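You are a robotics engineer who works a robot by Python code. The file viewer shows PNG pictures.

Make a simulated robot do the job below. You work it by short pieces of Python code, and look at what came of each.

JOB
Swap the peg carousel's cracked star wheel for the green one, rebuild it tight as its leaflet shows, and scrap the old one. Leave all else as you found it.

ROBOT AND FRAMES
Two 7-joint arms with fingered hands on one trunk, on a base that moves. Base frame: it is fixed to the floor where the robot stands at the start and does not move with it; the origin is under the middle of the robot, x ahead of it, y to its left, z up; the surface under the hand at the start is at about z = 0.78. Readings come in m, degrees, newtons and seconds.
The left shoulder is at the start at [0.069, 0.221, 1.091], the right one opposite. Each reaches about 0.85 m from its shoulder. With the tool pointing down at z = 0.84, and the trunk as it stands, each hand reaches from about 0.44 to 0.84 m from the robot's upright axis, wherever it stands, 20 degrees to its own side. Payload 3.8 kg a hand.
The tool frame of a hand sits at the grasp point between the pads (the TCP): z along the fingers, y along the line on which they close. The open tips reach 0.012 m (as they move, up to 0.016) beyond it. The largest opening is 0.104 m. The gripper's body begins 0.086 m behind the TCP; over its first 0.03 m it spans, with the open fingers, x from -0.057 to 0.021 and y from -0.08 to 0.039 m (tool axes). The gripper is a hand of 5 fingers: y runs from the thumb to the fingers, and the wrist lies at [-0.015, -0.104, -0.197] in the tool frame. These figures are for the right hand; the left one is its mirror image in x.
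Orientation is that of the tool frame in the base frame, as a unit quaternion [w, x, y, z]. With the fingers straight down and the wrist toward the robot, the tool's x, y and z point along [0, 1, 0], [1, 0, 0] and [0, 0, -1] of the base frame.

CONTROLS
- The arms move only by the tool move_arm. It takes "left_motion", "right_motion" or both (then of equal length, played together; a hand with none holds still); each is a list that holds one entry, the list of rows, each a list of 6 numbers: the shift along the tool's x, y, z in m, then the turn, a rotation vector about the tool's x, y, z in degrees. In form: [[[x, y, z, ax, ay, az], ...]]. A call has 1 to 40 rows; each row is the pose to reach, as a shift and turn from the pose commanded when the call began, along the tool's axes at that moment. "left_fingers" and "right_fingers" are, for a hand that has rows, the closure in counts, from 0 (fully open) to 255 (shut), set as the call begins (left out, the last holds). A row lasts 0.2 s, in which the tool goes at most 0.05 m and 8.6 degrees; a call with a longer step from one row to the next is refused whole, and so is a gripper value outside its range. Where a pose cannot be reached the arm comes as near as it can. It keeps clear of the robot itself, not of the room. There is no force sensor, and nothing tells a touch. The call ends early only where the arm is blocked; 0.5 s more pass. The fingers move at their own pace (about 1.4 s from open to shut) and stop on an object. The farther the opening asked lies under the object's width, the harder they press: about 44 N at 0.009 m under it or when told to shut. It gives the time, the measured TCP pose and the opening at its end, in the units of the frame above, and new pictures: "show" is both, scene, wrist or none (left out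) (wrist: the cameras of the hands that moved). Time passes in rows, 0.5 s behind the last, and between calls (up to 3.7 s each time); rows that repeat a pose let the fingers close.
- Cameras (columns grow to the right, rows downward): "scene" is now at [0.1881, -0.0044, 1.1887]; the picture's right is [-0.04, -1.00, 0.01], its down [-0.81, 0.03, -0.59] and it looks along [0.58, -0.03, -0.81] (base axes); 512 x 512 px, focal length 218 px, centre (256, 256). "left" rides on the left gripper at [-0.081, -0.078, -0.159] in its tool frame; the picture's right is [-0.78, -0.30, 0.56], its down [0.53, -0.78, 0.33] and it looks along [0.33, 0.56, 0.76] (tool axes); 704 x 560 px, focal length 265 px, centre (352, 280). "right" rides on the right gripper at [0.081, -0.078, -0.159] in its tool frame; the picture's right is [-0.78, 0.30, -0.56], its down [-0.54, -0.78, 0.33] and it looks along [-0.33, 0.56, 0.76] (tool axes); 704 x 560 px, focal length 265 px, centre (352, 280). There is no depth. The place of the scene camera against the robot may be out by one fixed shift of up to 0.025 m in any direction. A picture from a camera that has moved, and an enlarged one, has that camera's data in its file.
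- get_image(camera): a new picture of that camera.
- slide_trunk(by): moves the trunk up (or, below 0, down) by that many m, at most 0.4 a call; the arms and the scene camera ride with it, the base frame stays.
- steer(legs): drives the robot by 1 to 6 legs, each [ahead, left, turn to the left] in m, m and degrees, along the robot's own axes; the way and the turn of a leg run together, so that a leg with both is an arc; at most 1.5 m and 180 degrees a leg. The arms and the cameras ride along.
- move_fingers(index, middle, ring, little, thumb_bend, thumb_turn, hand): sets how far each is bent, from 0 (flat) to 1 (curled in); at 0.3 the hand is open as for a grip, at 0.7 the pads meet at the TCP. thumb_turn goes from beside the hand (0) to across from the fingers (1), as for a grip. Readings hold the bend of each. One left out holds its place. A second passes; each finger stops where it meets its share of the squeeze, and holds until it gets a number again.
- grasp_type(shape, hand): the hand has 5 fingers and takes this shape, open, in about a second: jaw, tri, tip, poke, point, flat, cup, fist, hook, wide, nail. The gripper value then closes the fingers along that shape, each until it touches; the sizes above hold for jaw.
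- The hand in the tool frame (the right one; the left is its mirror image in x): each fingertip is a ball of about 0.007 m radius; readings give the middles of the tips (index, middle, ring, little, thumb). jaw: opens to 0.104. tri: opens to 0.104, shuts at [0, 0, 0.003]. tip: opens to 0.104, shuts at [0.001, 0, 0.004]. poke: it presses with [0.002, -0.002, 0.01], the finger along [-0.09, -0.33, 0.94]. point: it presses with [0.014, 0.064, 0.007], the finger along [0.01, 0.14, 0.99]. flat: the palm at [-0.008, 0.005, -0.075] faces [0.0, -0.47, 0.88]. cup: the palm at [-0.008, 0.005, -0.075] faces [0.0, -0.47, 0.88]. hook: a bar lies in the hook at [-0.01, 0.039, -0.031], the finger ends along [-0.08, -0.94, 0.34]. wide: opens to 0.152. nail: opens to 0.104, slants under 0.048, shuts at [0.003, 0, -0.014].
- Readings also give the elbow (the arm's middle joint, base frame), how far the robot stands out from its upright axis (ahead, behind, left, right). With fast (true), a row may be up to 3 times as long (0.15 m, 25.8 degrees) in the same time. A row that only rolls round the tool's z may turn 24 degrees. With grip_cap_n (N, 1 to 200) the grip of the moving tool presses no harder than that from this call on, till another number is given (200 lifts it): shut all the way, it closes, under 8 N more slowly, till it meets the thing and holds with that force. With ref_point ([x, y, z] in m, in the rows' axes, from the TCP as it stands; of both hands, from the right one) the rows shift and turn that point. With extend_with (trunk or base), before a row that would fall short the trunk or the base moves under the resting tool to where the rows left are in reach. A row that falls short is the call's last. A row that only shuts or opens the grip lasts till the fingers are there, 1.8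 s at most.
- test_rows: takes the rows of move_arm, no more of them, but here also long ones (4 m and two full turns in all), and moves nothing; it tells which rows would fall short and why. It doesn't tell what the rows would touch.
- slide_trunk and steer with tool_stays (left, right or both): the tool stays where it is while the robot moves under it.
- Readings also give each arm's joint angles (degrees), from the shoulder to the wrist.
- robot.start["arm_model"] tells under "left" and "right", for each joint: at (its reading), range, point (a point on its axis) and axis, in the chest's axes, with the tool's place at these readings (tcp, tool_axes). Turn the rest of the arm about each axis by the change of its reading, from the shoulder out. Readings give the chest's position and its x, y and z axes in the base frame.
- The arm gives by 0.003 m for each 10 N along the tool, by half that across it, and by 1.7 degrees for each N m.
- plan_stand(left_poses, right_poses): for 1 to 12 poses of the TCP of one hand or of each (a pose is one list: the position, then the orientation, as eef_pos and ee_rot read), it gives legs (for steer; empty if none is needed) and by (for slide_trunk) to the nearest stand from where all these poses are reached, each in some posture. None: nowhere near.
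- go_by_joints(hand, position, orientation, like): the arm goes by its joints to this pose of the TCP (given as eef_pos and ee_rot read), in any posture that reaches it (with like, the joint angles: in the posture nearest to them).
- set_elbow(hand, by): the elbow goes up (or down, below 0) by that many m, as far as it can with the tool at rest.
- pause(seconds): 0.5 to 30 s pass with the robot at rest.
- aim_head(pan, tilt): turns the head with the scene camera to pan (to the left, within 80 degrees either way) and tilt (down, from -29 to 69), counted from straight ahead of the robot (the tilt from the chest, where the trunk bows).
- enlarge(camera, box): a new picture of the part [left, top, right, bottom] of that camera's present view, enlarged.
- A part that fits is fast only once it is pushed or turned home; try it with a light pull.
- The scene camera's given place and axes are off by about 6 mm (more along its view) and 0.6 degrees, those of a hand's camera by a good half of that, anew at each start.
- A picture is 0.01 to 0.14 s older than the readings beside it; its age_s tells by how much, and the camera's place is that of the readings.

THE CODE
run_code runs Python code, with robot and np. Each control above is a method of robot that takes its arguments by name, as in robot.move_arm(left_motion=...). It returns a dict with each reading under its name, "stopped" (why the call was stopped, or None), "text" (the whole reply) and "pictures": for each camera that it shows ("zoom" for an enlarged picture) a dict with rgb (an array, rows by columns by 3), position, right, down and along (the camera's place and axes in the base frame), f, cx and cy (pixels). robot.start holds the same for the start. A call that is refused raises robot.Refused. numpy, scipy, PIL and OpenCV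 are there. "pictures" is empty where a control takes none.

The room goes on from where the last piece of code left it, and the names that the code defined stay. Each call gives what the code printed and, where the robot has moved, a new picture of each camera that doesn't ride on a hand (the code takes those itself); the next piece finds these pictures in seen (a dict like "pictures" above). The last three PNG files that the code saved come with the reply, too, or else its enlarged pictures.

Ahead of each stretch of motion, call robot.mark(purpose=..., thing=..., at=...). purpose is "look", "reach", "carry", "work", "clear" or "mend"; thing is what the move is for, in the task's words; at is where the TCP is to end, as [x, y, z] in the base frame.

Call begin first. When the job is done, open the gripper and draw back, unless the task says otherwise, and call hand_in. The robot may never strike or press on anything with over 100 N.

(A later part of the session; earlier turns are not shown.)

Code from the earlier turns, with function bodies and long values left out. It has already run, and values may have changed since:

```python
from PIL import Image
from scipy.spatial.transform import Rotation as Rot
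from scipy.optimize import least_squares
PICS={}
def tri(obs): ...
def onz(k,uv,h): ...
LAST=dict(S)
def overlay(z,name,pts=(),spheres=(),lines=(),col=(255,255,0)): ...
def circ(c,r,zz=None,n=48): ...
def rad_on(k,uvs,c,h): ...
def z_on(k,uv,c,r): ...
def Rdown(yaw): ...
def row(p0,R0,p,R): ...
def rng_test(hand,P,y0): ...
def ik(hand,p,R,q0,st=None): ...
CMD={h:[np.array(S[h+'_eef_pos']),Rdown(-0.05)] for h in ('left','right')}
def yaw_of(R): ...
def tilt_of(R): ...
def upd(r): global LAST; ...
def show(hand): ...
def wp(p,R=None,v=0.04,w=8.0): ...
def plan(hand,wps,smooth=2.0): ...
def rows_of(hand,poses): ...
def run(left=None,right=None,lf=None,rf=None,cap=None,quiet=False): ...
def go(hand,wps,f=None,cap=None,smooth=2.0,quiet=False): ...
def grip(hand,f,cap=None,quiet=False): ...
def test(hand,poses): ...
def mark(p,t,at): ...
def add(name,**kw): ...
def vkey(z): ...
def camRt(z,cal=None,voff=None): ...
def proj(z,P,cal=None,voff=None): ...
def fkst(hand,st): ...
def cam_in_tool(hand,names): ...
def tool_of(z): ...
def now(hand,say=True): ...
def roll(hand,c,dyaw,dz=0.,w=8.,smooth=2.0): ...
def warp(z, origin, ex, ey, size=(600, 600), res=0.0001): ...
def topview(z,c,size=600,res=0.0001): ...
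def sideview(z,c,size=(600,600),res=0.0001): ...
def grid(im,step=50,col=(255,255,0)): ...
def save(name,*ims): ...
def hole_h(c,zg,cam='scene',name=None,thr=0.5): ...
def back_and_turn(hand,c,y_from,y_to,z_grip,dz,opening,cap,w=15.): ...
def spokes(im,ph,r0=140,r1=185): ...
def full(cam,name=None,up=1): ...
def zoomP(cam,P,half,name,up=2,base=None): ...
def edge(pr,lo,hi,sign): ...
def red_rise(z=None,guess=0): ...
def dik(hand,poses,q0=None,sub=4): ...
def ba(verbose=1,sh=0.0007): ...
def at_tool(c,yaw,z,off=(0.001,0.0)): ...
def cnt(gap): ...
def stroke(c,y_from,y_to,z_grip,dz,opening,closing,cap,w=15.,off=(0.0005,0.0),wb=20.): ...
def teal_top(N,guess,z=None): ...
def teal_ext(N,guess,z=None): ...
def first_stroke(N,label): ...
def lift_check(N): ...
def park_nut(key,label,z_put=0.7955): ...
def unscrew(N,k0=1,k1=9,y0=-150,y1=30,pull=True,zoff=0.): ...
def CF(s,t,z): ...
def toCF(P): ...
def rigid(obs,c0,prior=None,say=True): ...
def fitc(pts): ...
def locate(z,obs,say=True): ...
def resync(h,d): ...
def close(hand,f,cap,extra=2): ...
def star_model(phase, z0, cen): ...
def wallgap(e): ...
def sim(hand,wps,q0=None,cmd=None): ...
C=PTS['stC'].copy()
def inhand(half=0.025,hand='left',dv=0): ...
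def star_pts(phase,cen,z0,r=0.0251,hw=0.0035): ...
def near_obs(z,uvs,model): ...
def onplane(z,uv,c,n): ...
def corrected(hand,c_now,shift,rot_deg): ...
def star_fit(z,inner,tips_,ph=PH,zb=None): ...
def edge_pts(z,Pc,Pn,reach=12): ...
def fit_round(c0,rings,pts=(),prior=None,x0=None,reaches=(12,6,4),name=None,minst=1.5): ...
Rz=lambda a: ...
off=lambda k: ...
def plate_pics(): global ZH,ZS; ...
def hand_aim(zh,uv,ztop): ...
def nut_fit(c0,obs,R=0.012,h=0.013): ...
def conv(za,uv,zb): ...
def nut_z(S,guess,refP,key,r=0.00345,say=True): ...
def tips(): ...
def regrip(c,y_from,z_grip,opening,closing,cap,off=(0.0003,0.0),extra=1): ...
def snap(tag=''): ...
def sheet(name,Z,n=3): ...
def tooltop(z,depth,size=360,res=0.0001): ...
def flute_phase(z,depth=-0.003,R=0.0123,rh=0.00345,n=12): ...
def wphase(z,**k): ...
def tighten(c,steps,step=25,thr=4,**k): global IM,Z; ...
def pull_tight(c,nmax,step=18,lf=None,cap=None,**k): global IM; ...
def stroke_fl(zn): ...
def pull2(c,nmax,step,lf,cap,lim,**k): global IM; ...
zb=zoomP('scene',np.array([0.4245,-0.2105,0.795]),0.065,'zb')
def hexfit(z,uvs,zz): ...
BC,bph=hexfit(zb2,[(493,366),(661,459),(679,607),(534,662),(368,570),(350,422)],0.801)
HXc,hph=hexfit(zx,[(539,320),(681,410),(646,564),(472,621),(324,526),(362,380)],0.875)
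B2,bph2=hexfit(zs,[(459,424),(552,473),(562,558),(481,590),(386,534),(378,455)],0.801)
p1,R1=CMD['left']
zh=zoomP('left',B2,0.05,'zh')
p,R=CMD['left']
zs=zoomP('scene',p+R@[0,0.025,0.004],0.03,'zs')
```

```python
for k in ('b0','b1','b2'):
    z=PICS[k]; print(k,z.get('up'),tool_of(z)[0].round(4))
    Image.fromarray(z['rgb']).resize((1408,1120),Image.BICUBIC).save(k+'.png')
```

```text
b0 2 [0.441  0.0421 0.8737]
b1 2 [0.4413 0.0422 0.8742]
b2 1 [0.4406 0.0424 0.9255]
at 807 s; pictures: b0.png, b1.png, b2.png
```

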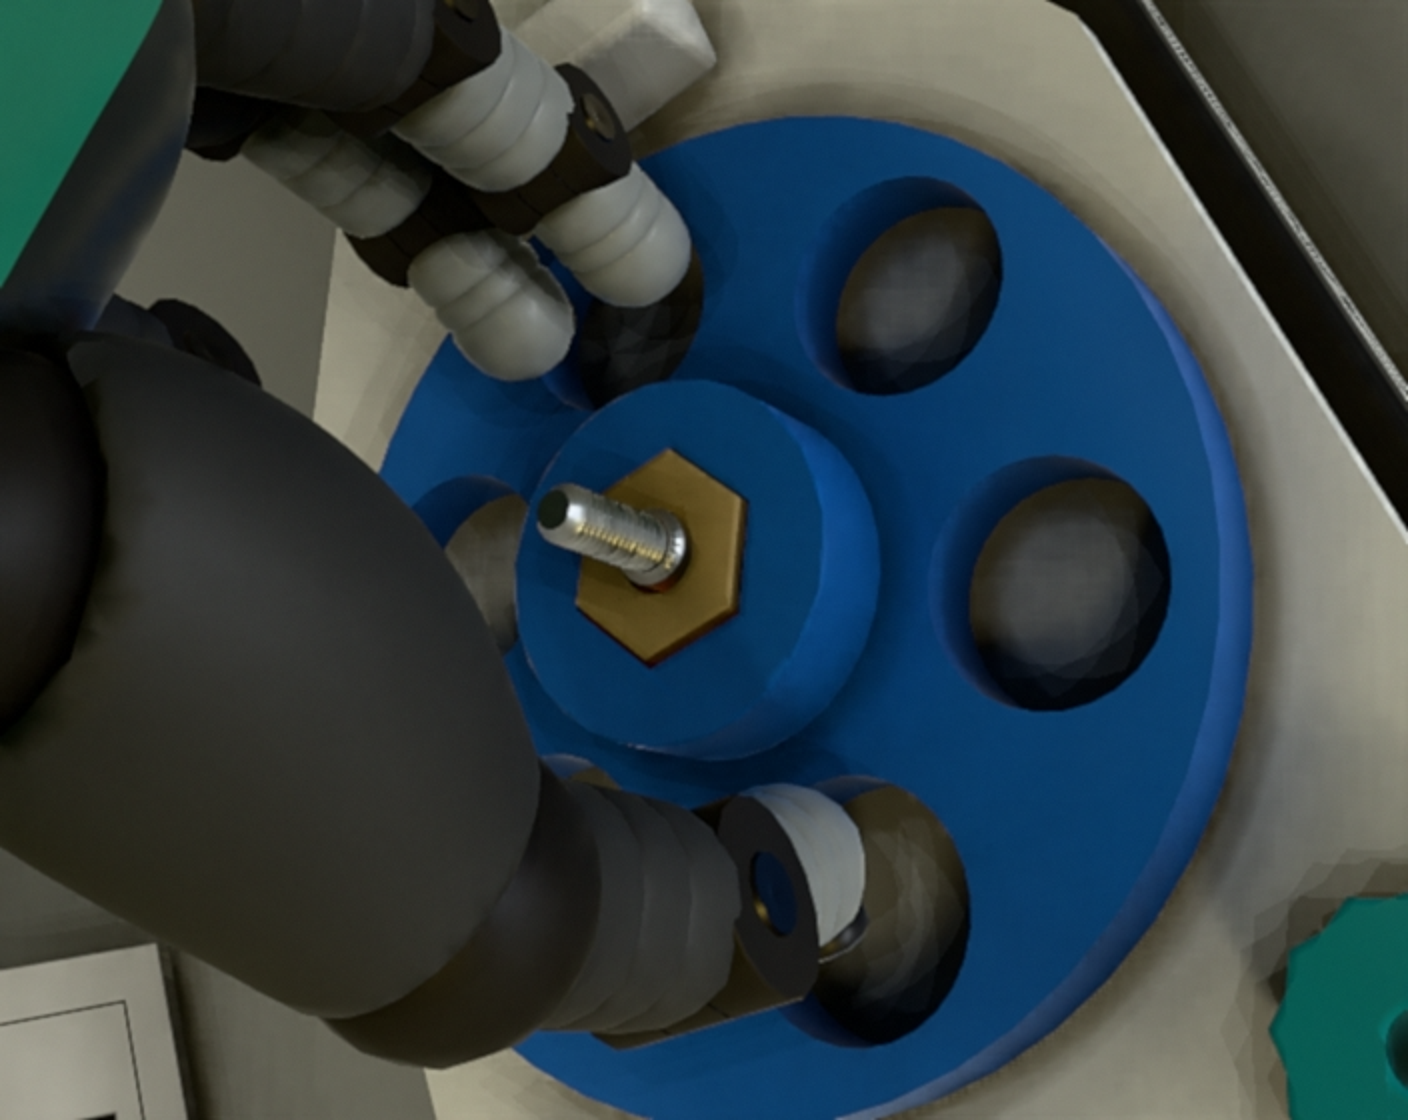

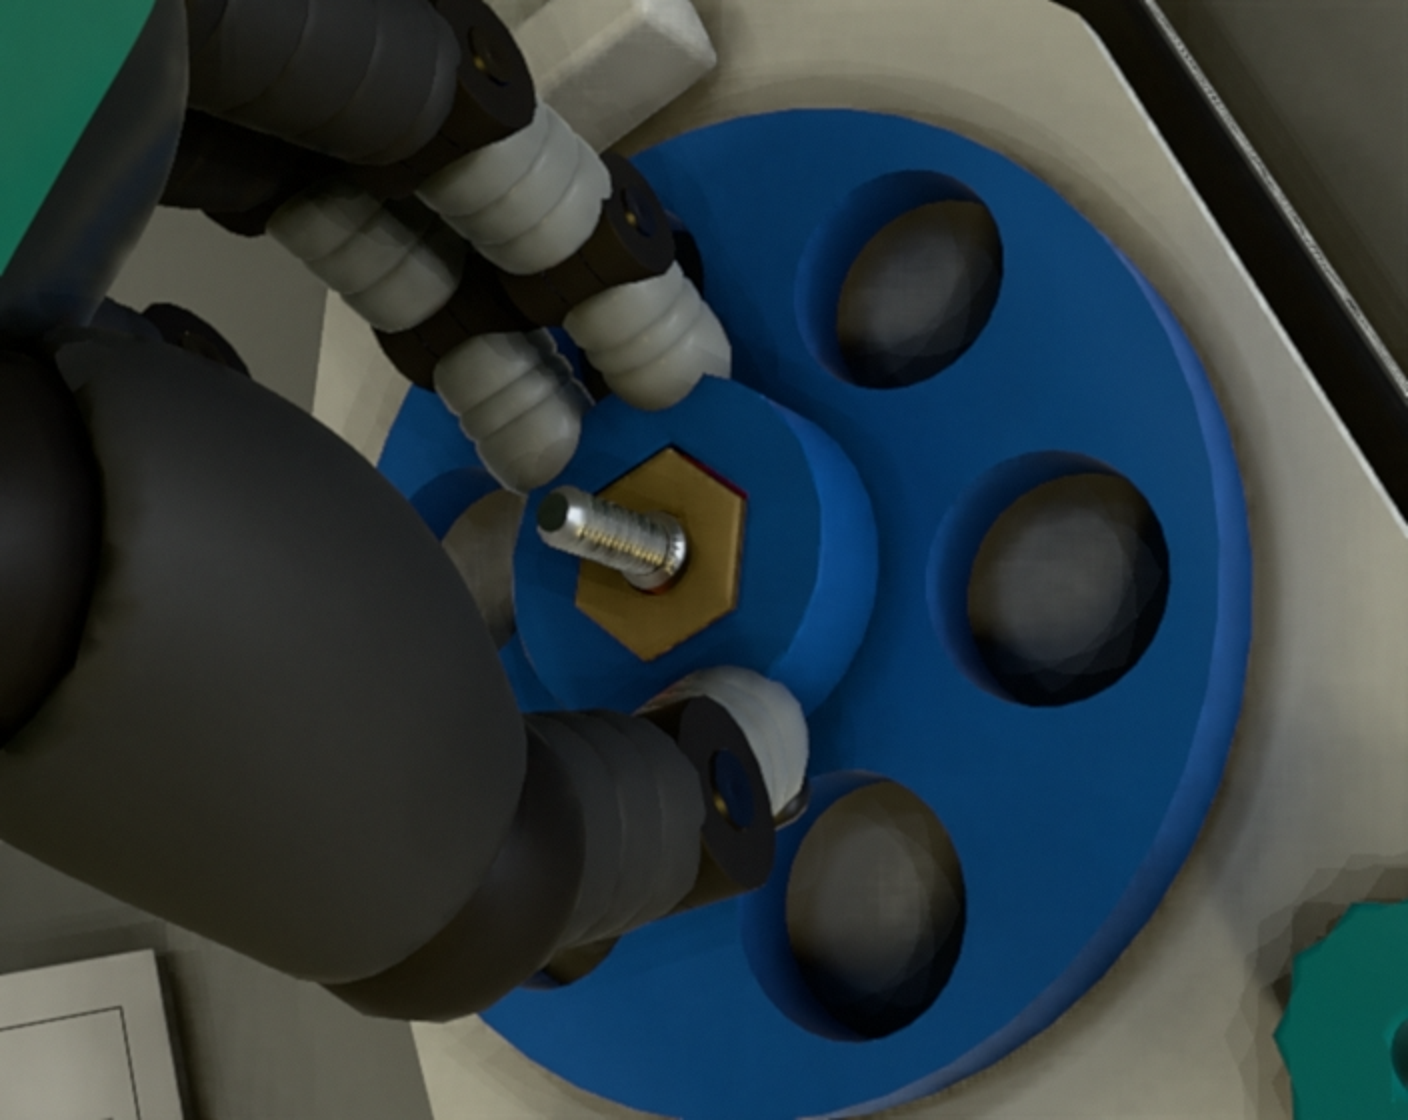

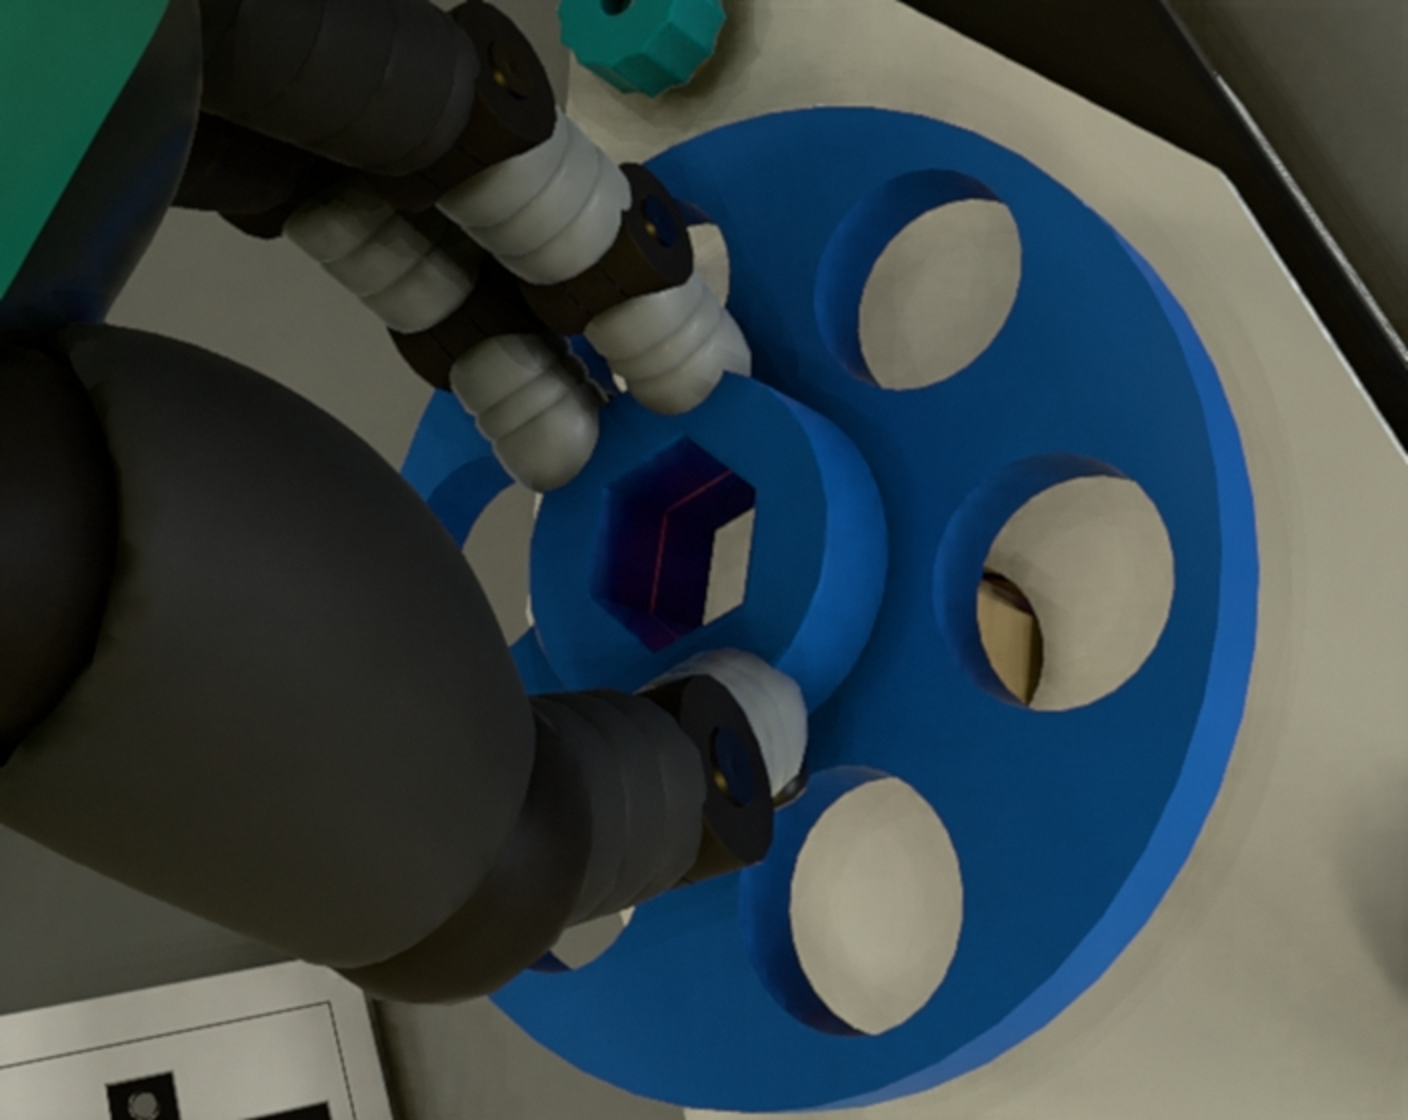

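```python
def fit_curves(c0,curves,pts=(),prior=None,x0=None,reaches=(12,6,4),name=None,minst=1.0,say=True):
    """curves: (picture, centre offset, radius, a0, a1)"""
    x=np.zeros(6) if x0 is None else np.array(x0,float)
    def W(x,Q): return c0+x[:3]+Q@Rot.from_rotvec(x[3:]).as_matrix().T
    def ring(o,r,a): return np.array(o)+np.stack([r*np.cos(a),r*np.sin(a),0*a],1)
    for reach in reaches:
        E=[]
        for z,o,r,a0,a1 in curves:
            a=np.radians(np.linspace(a0,a1,max(3,int(np.radians(abs(a1-a0))*r/0.003)))); Q=ring(o,r,a)
            uv,n,st=edge_pts(z,W(x,Q),W(x,ring(o,r,a+0.01)),reach); k=st>minst
            if k.sum(): E.append((z,Q[k],uv[k],n[k]))
        def f(x):
            r=[((np.atleast_2d(proj(z,W(x,Q)))-uv)*n).sum(1)/(z['f']*z['up'])/0.001 for z,Q,uv,n in E]
            r+=[(proj(z,W(x,np.array([q]))[0])-np.array(uv))/(z['f']*z['up'])/0.0007 for z,uv,q in pts]
            pr=prior if prior is not None else (np.zeros(6),np.array([.01,.01,.01,.1,.1,.1]))
            r.append((x-pr[0])/pr[1]); return np.concatenate(r)
        s=least_squares(f,x,x_scale=0.001,loss='soft_l1'); x=s.x
    sd=np.sqrt(np.diag(np.linalg.pinv(s.jac.T@s.jac)))
    if say: print('shift mm',(x[:3]*1000).round(2),'rot deg',np.degrees(x[3:]).round(2),'sd',(sd[:3]*1000).round(2),np.degrees(sd[3:]).round(2),'rms',np.sqrt(np.mean(s.fun**2)).round(2),'n',len(s.fun))
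    if name:
        zs_=[]
        for z,*_ in curves:
            if not any(z is y for y in zs_): zs_.append(z)
        for i,z in enumerate(zs_):
            overlay(z,name+str(i),pts=[W(x,np.array([q]))[0] for y,uv,q in pts if y is z],lines=[W(x,ring(o,r,np.radians(np.linspace(a0,a1,40)))) for y,o,r,a0,a1 in curves if y is z])
    return x
# holes of the disc from the table picture
for uvs in ([(233,295),(300,240),(400,278),(424,335),(350,397),(270,370)],[(104,485),(180,424),(275,462),(300,525),(225,594),(140,562)],[(267,730),(345,659),(445,695),(474,765),(395,843),(300,805)],[(572,765),(655,697),(755,740),(783,810),(705,883),(610,845)],[(692,550),(770,493),(868,535),(894,600),(820,666),(725,625)]):
    c_,e=fitc(np.array([onz(zb,uv,0.789) for uv in uvs])); d=c_[:2]-BC[:2]; print(c_[2].round(4),np.linalg.norm(d).round(4),np.degrees(np.arctan2(d[1],d[0])).round(1))
```

```text
0.0126 0.0372 19.7
0.0126 0.0373 79.6
0.0128 0.0371 139.6
0.0128 0.0372 -160.3
0.0127 0.0374 -100.0
at 807 s; pictures: none, as the robot has not moved
```

```python
def hole(a,ph=-10.3): a=np.radians(ph+30+a); return np.array([0.0372*np.cos(a),0.0372*np.sin(a),-0.012])
def hexv(a,ph=-10.3,R=0.0117): a=np.radians(ph+a); return np.array([R*np.cos(a),R*np.sin(a),0])
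def in_tool(z,c):
    p,R=tool_of(z); return (R.T@(c-p)*1000).round(1)
zb1=PICS['b1']; c0=np.array([C[0],C[1],0.8745])
x=fit_curves(c0,[(zb1,hole(120),0.0126,0,355),(zb1,hole(180),0.0126,0,355),(zb1,hole(60),0.0126,90,250),(zb1,[0,0,-0.012],0.0545,200,260),(zb1,[0,0,-0.020],0.0545,110,190)],reaches=(30,12,5),name='fa')
print('first grip: hub top in tool',in_tool(zb1,c0+x[:3]))
zh=zoomP('left',B2,0.06,None); c0=B2+[0,0.0045,0]
x=fit_curves(c0,[(zh,hole(120),0.0126,0,355),(zh,hole(180),0.0126,0,355),(zh,hole(60),0.0126,90,250),(zh,[0,0,-0.012],0.0545,200,260),(zh,[0,0,-0.020],0.0545,130,190)],reaches=(30,12,5),name='fb')
print('now: hub top in tool',in_tool(zh,c0+x[:3]),c0+x[:3])
```

```text
shift mm [-0.    0.41  0.63] rot deg [ 0.7  -0.95  1.48] sd [0.16 0.16 0.45] [0.2  0.49 0.13] rms 0.9 n 106
first grip: hub top in tool [-0.9 -0.7 -0.9]
shift mm [1.86 0.14 2.32] rot deg [ 0.93 -0.27 -0.58] sd [0.15 0.17 0.46] [0.2  0.45 0.13] rms 0.89 n 96
now: hub top in tool [-0.2 -5.2 -2.1] [ 0.4267 -0.2004  0.8033]
at 807 s; pictures: fa0.png, fb0.png
```

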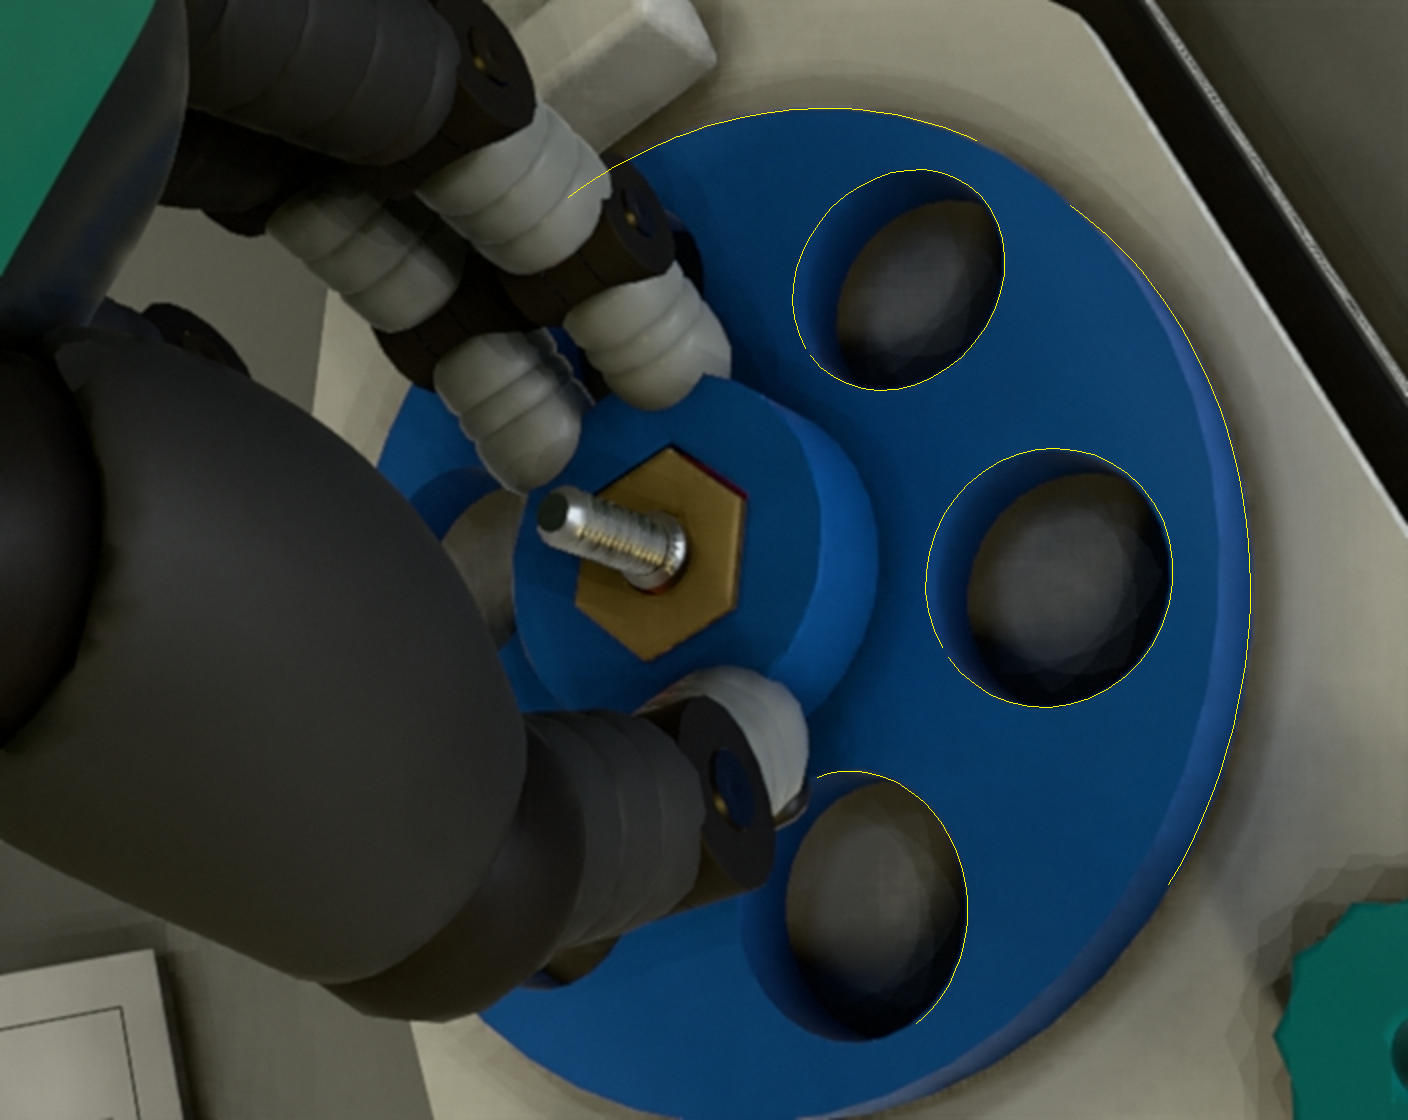

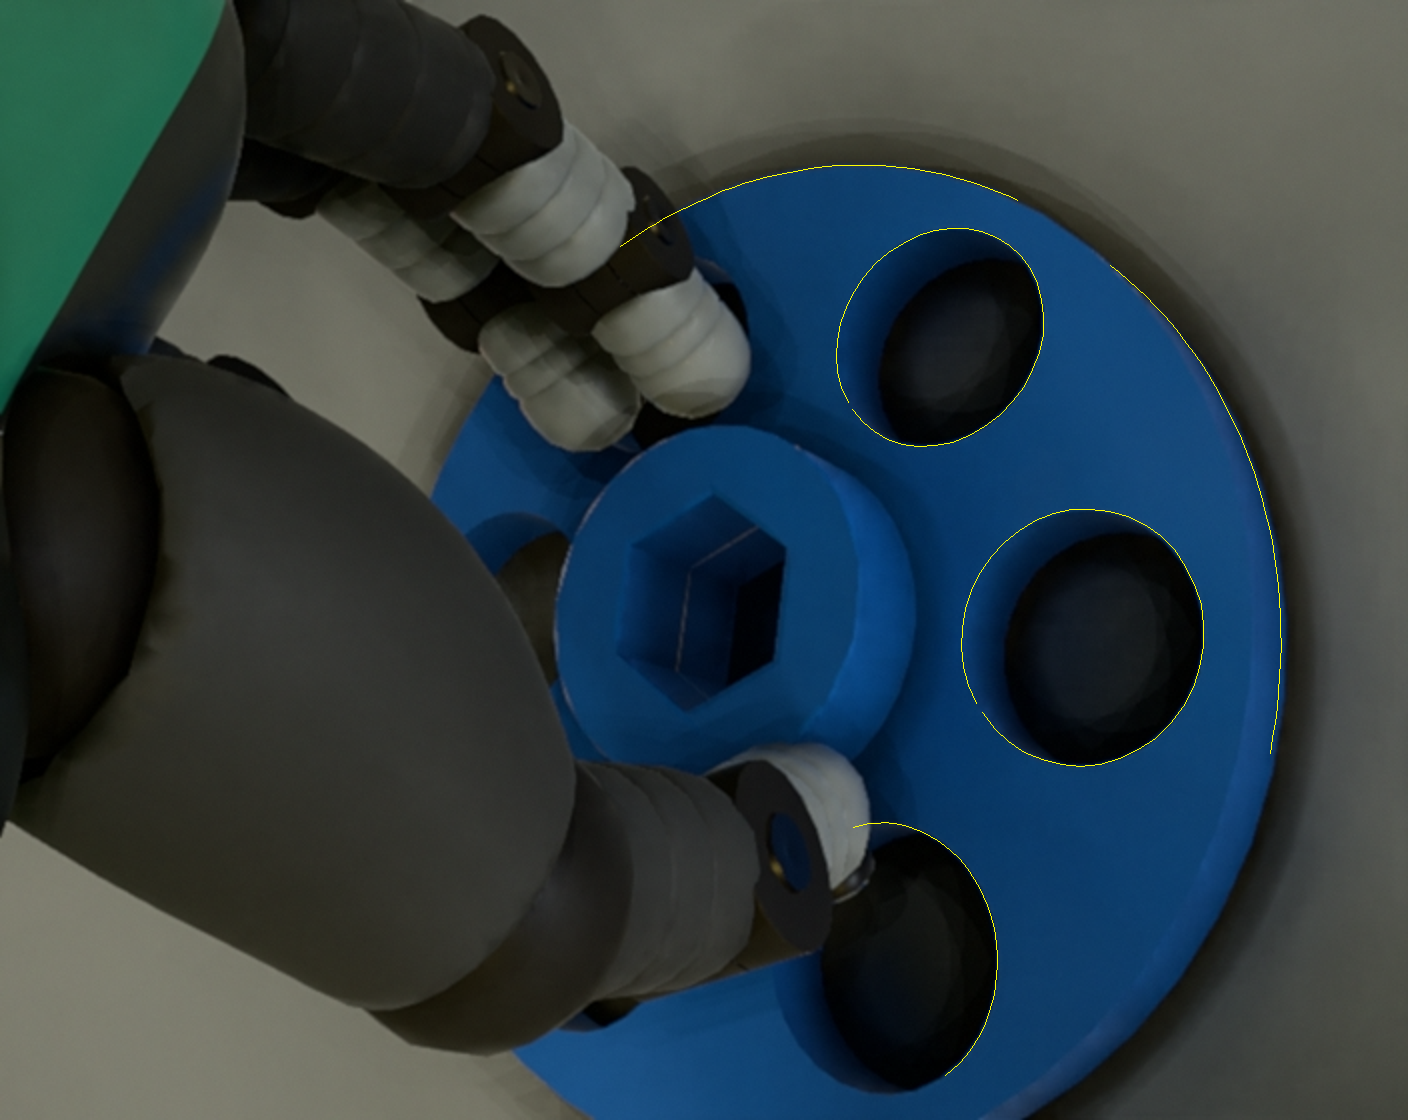

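```python
p1,R1=CMD['left']; g=p1+R1@[-0.0002,-0.0049,0]; g[2]=0.8039
mark('mend','blue disc',g.tolist())
go('left',[wp([p1[0],p1[1],0.8040],R1,v=0.002),wp(g,R1,v=0.003)],f=132,smooth=1)
close('left',255,15,3)
zh=zoomP('left',g,0.06,None); c0=g.copy()
x=fit_curves(c0,[(zh,hole(120),0.0126,0,355),(zh,hole(180),0.0126,0,355),(zh,hole(60),0.0126,90,250),(zh,[0,0,-0.012],0.0545,200,245),(zh,[0,0,-0.020],0.0545,130,190)],reaches=(30,12,5),name='fb')
print('now: hub top in tool',in_tool(zh,c0+x[:3]),c0+x[:3])
```

```text
left t 808.5 p [ 0.4266 -0.2006  0.8044] yaw -100.8 err mm [0.5 0.4 0.5] deg [0.   0.   0.22] gap 0.0502 
left t 810.4 p [ 0.4265 -0.2007  0.8042] yaw -100.8 err mm [0.4 0.3 0.3] deg [0.   0.   0.22] gap 0.0294 
  tips [[-0.0095, 0.0207, 0.0041], [0.0095, 0.0216, 0.0047], [0.0002, -0.025, 0.003]]
shift mm [ 1.41  0.83 -1.73] rot deg [ 0.56  0.08 -0.11] sd [0.15 0.18 0.47] [0.23 0.48 0.14] rms 0.92 n 96
now: hub top in tool [1.  0.1 0.7] [ 0.4276 -0.2001  0.8022]
at 810 s; pictures: scene, fb0.png
```

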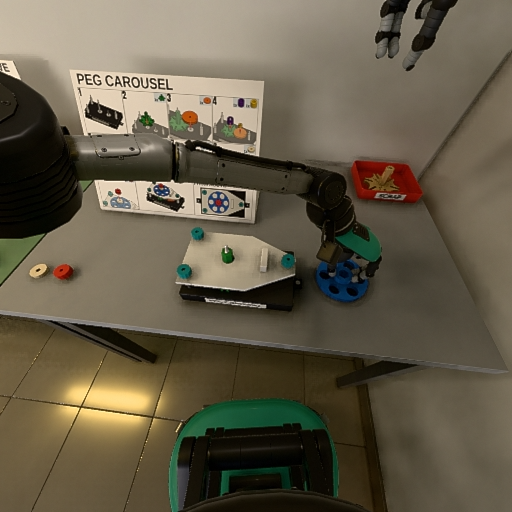

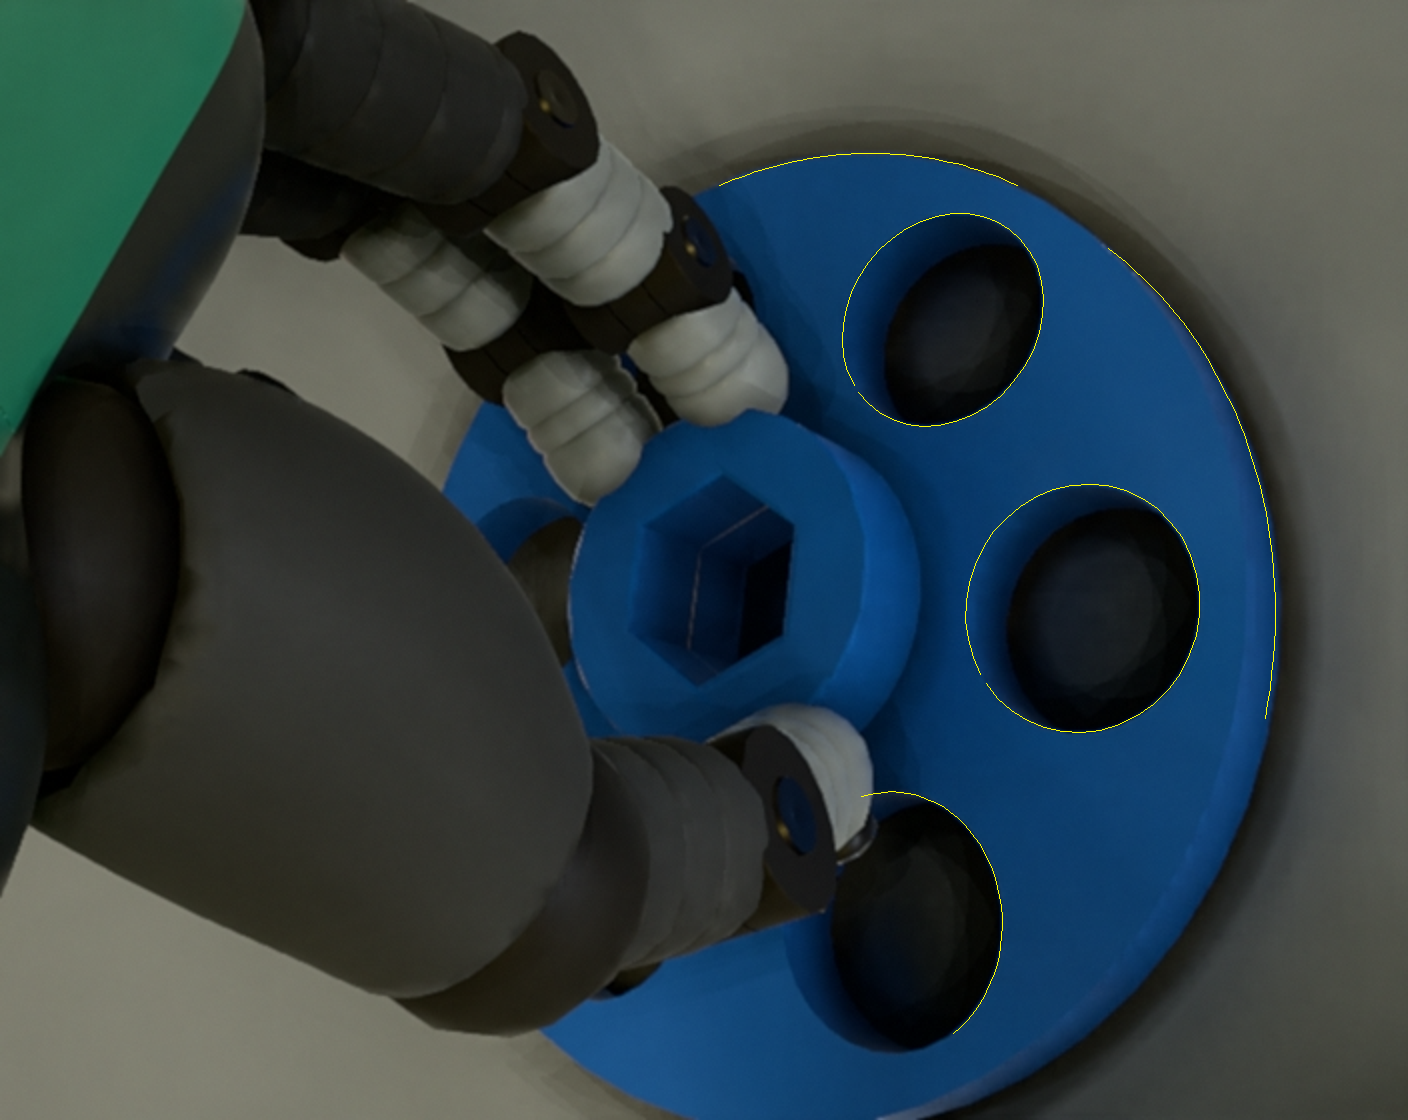

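```python
mark('carry','blue disc',[C[0],C[1],0.875])
g=CMD['left'][0].copy()
go('left',[wp([g[0],g[1],0.825],-101,v=0.007)])
assert 0.02<LAST['left_finger_gap']<0.036
zh=zoomP('left',CMD['left'][0],0.06,None); c0=CMD['left'][0].copy()
x=fit_curves(c0,[(zh,hole(120),0.0126,0,355),(zh,hole(180),0.0126,0,355),(zh,hole(60),0.0126,90,250),(zh,[0,0,-0.012],0.0545,200,245),(zh,[0,0,-0.020],0.0545,130,190)],reaches=(30,12,5),name='fb')
it=in_tool(zh,c0+x[:3]); print('hub top in tool',it)
assert abs(it[2])<2.5 and np.degrees(np.linalg.norm(x[3:5]))<3
go('left',[wp([g[0],g[1]+0.005,0.885],-101,v=0.025),wp([0.43,-0.13,0.932],-100.5,v=0.03),wp([HXc[0]-0.001,HXc[1]-0.008,0.934],-100,v=0.03),wp([HXc[0]-0.001,HXc[1],0.924],-100,v=0.01),wp([HXc[0]-0.001,HXc[1],0.9005],-100,v=0.007)],smooth=2.5)
H=np.array([HXc[0],HXc[1],0.900])
zh=zoomP('left',H-[0,0,0.008],0.035,'zh'); zs=zoomP('scene',H-[0,0,0.008],0.062,'zs')
zs2=zoomP('scene',H-[0,0,0.003],0.03,'zs2'); zh2=zoomP('left',H-[0,0,0.008],0.075,None)
```

```text
left t 812.0 p [ 0.4282 -0.2     0.8246] yaw -100.8 err mm [ 2.1  1.  -0.4] deg [0.   0.   0.22] gap 0.0298 
shift mm [ 1.11 -0.44  0.33] rot deg [ 1.   -0.02  1.05] sd [0.15 0.18 0.45] [0.21 0.47 0.13] rms 0.83 n 99
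hub top in tool [ 0.8  0.  -0.1]
left t 815.9 p [0.4399 0.0435 0.9011] yaw -100.2 err mm [0.  0.6 0.6] deg [-0.24 -0.09 -0.21] gap 0.0295
at 816 s; pictures: scene, zh.png, zs.png, zs2.png
```

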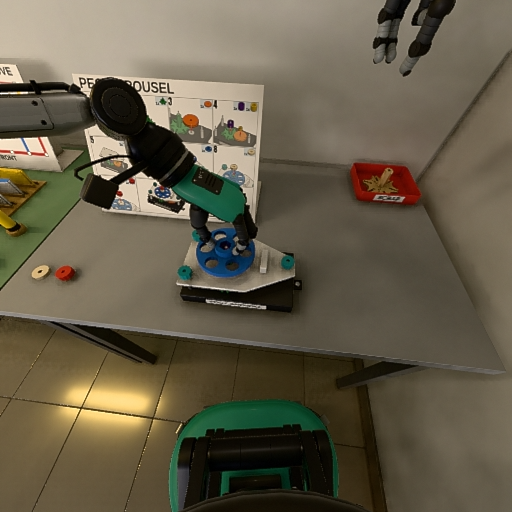

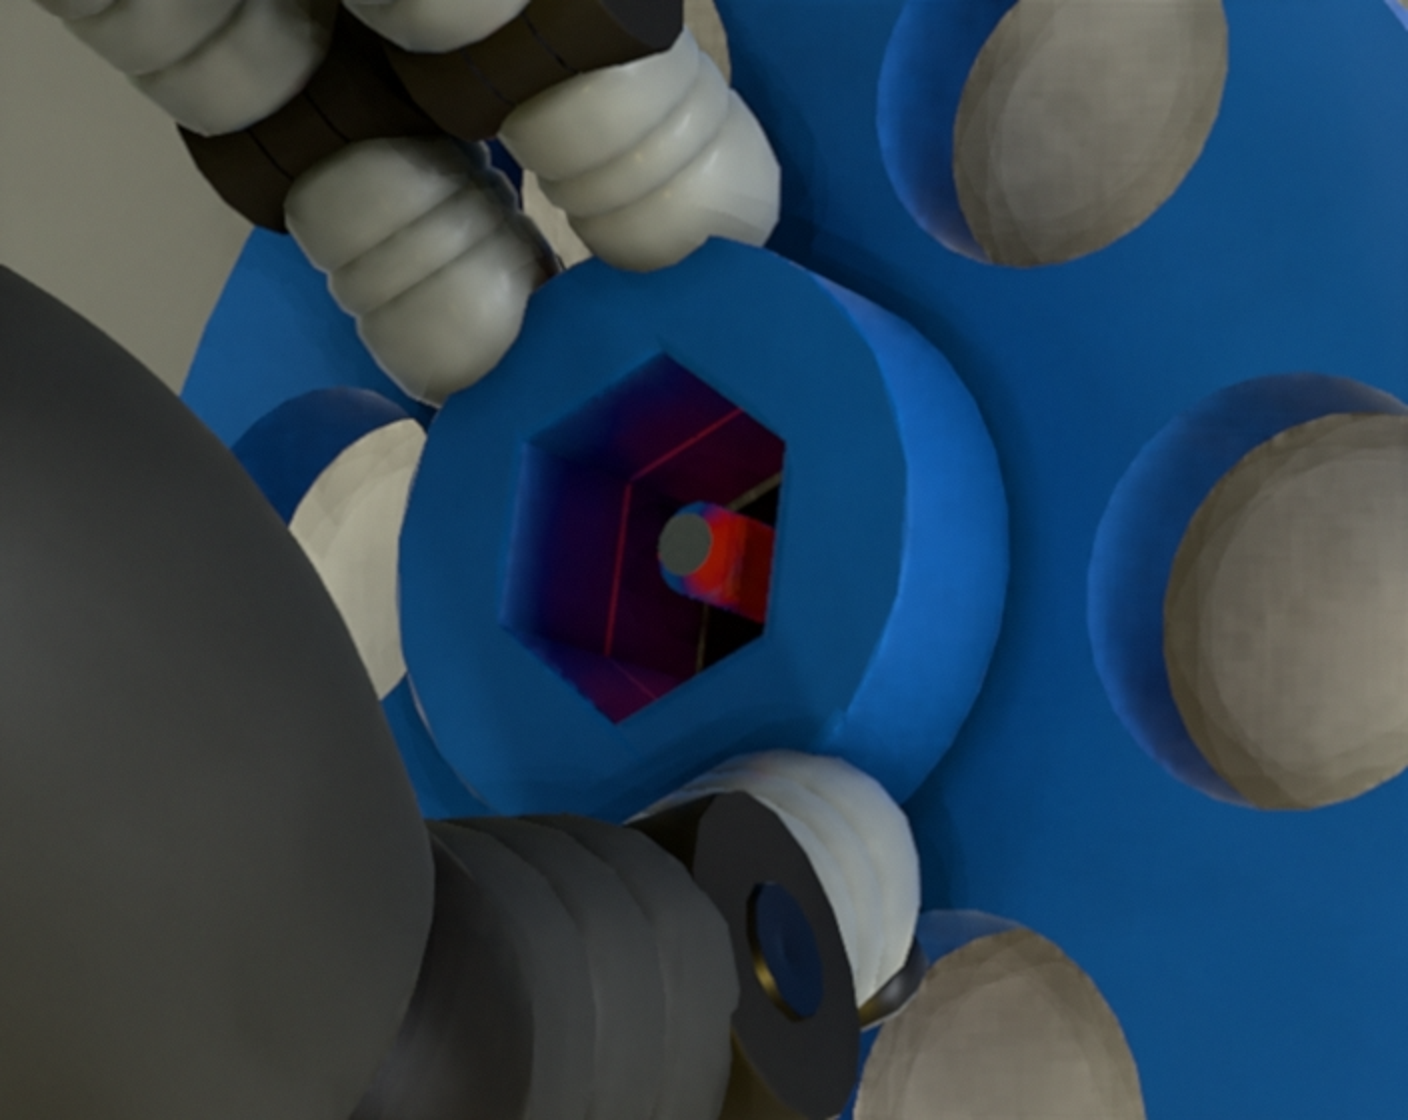

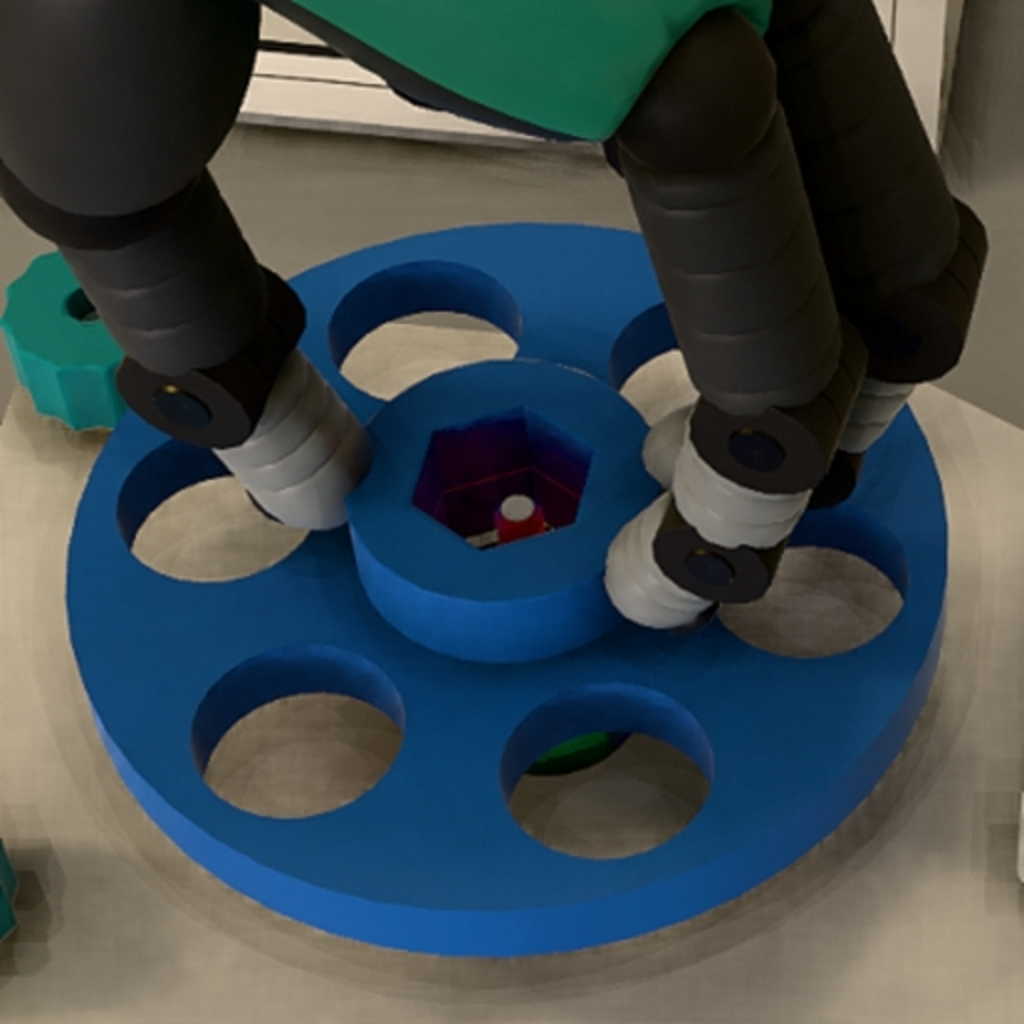

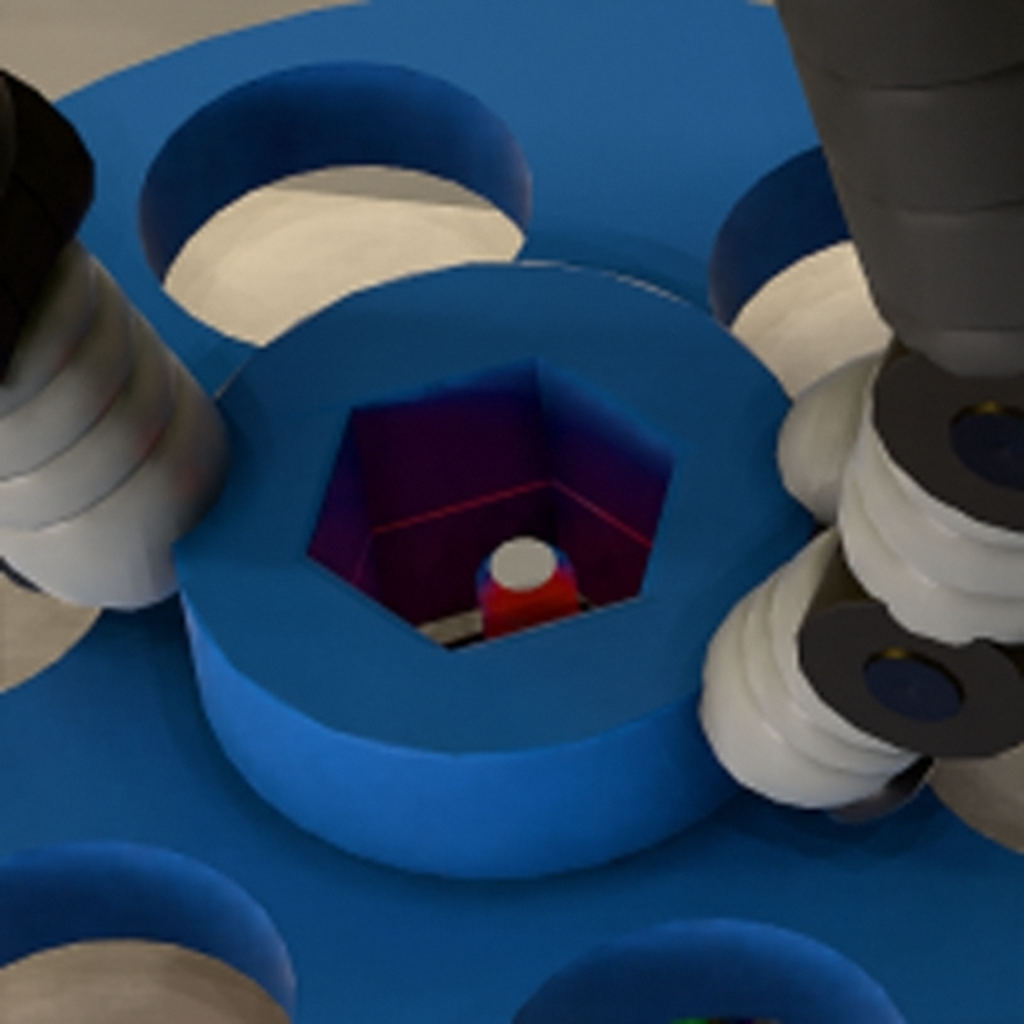

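```python
def disc_fit(zs,zs2,zh,zh2,st_s,st_h,hs,hh,ztop):
    Cs=onz(zs2,st_s,C[2]); print('stud',Cs.round(4))
    locate(zh,[(Cs,st_h)])
    c0=np.array([Cs[0],Cs[1],ztop]); V=[hexv(a,hph) for a in range(0,360,60)]
    pts=[(z,uv,V[int(np.argmin([np.linalg.norm(proj(z,c0+v)-uv) for v in V]))]) for z,L in ((zs2,hs),(zh,hh)) for uv in L]
    x=fit_curves(c0,[],pts)
    cur=[(zs,hole(120,hph),0.0126,0,355),(zs,hole(180,hph),0.0126,0,355),(zs,hole(0,hph),0.0126,-60,100),(zs,[0,0,-0.012],0.0545,-15,25),(zs,[0,0,-0.012],0.0545,70,100),(zs,[0,0,-0.020],0.0545,125,250),
         (zh2,hole(120,hph),0.0126,0,355),(zh2,hole(180,hph),0.0126,0,355),(zh2,hole(60,hph),0.0126,90,250)]
    x=fit_curves(c0,cur,pts,x0=x,name='fo')
    Rr=Rot.from_rotvec(x[3:]).as_matrix(); top=c0+x[:3]; bot=top+Rr@[0,0,-0.02]
    print('top rel stud',((top-Cs)*1000).round(2),'bottom rel stud',((bot-Cs)*1000).round(2),'bottom z',bot[2].round(4)); return x,top,bot,Cs
x,top,bot,Cs=disc_fit(zs,zs2,zh,zh2,(523,563),(685,545),[(535,357),(674,462),(640,596),(449,652),(307,552),(353,409)],[(665,351),(786,442),(763,636),(616,723),(499,624),(524,444)],0.900)
```

```text
stud [0.4404 0.0428 0.8935]
cam corr [-0.18  0.34 -0.27] rms 0.21 true-cmd [-0.11  0.7  -1.26] [-0.13 -0.09 -0.22]
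shift mm [-0.22  1.08 -0.26] rot deg [ 2.08  2.43 -1.51] sd [0.12 0.11 0.21] [0.76 0.68 0.41] rms 0.93 n 30
shift mm [ 0.12  0.76 -0.74] rot deg [ 1.27  1.46 -1.3 ] sd [0.05 0.05 0.1 ] [0.18 0.12 0.09] rms 0.77 n 185
top rel stud [0.12 0.76 5.77] bottom rel stud [ -0.38   1.21 -14.22] bottom z 0.8793
at 816 s; pictures: fo0.png, fo1.png
```

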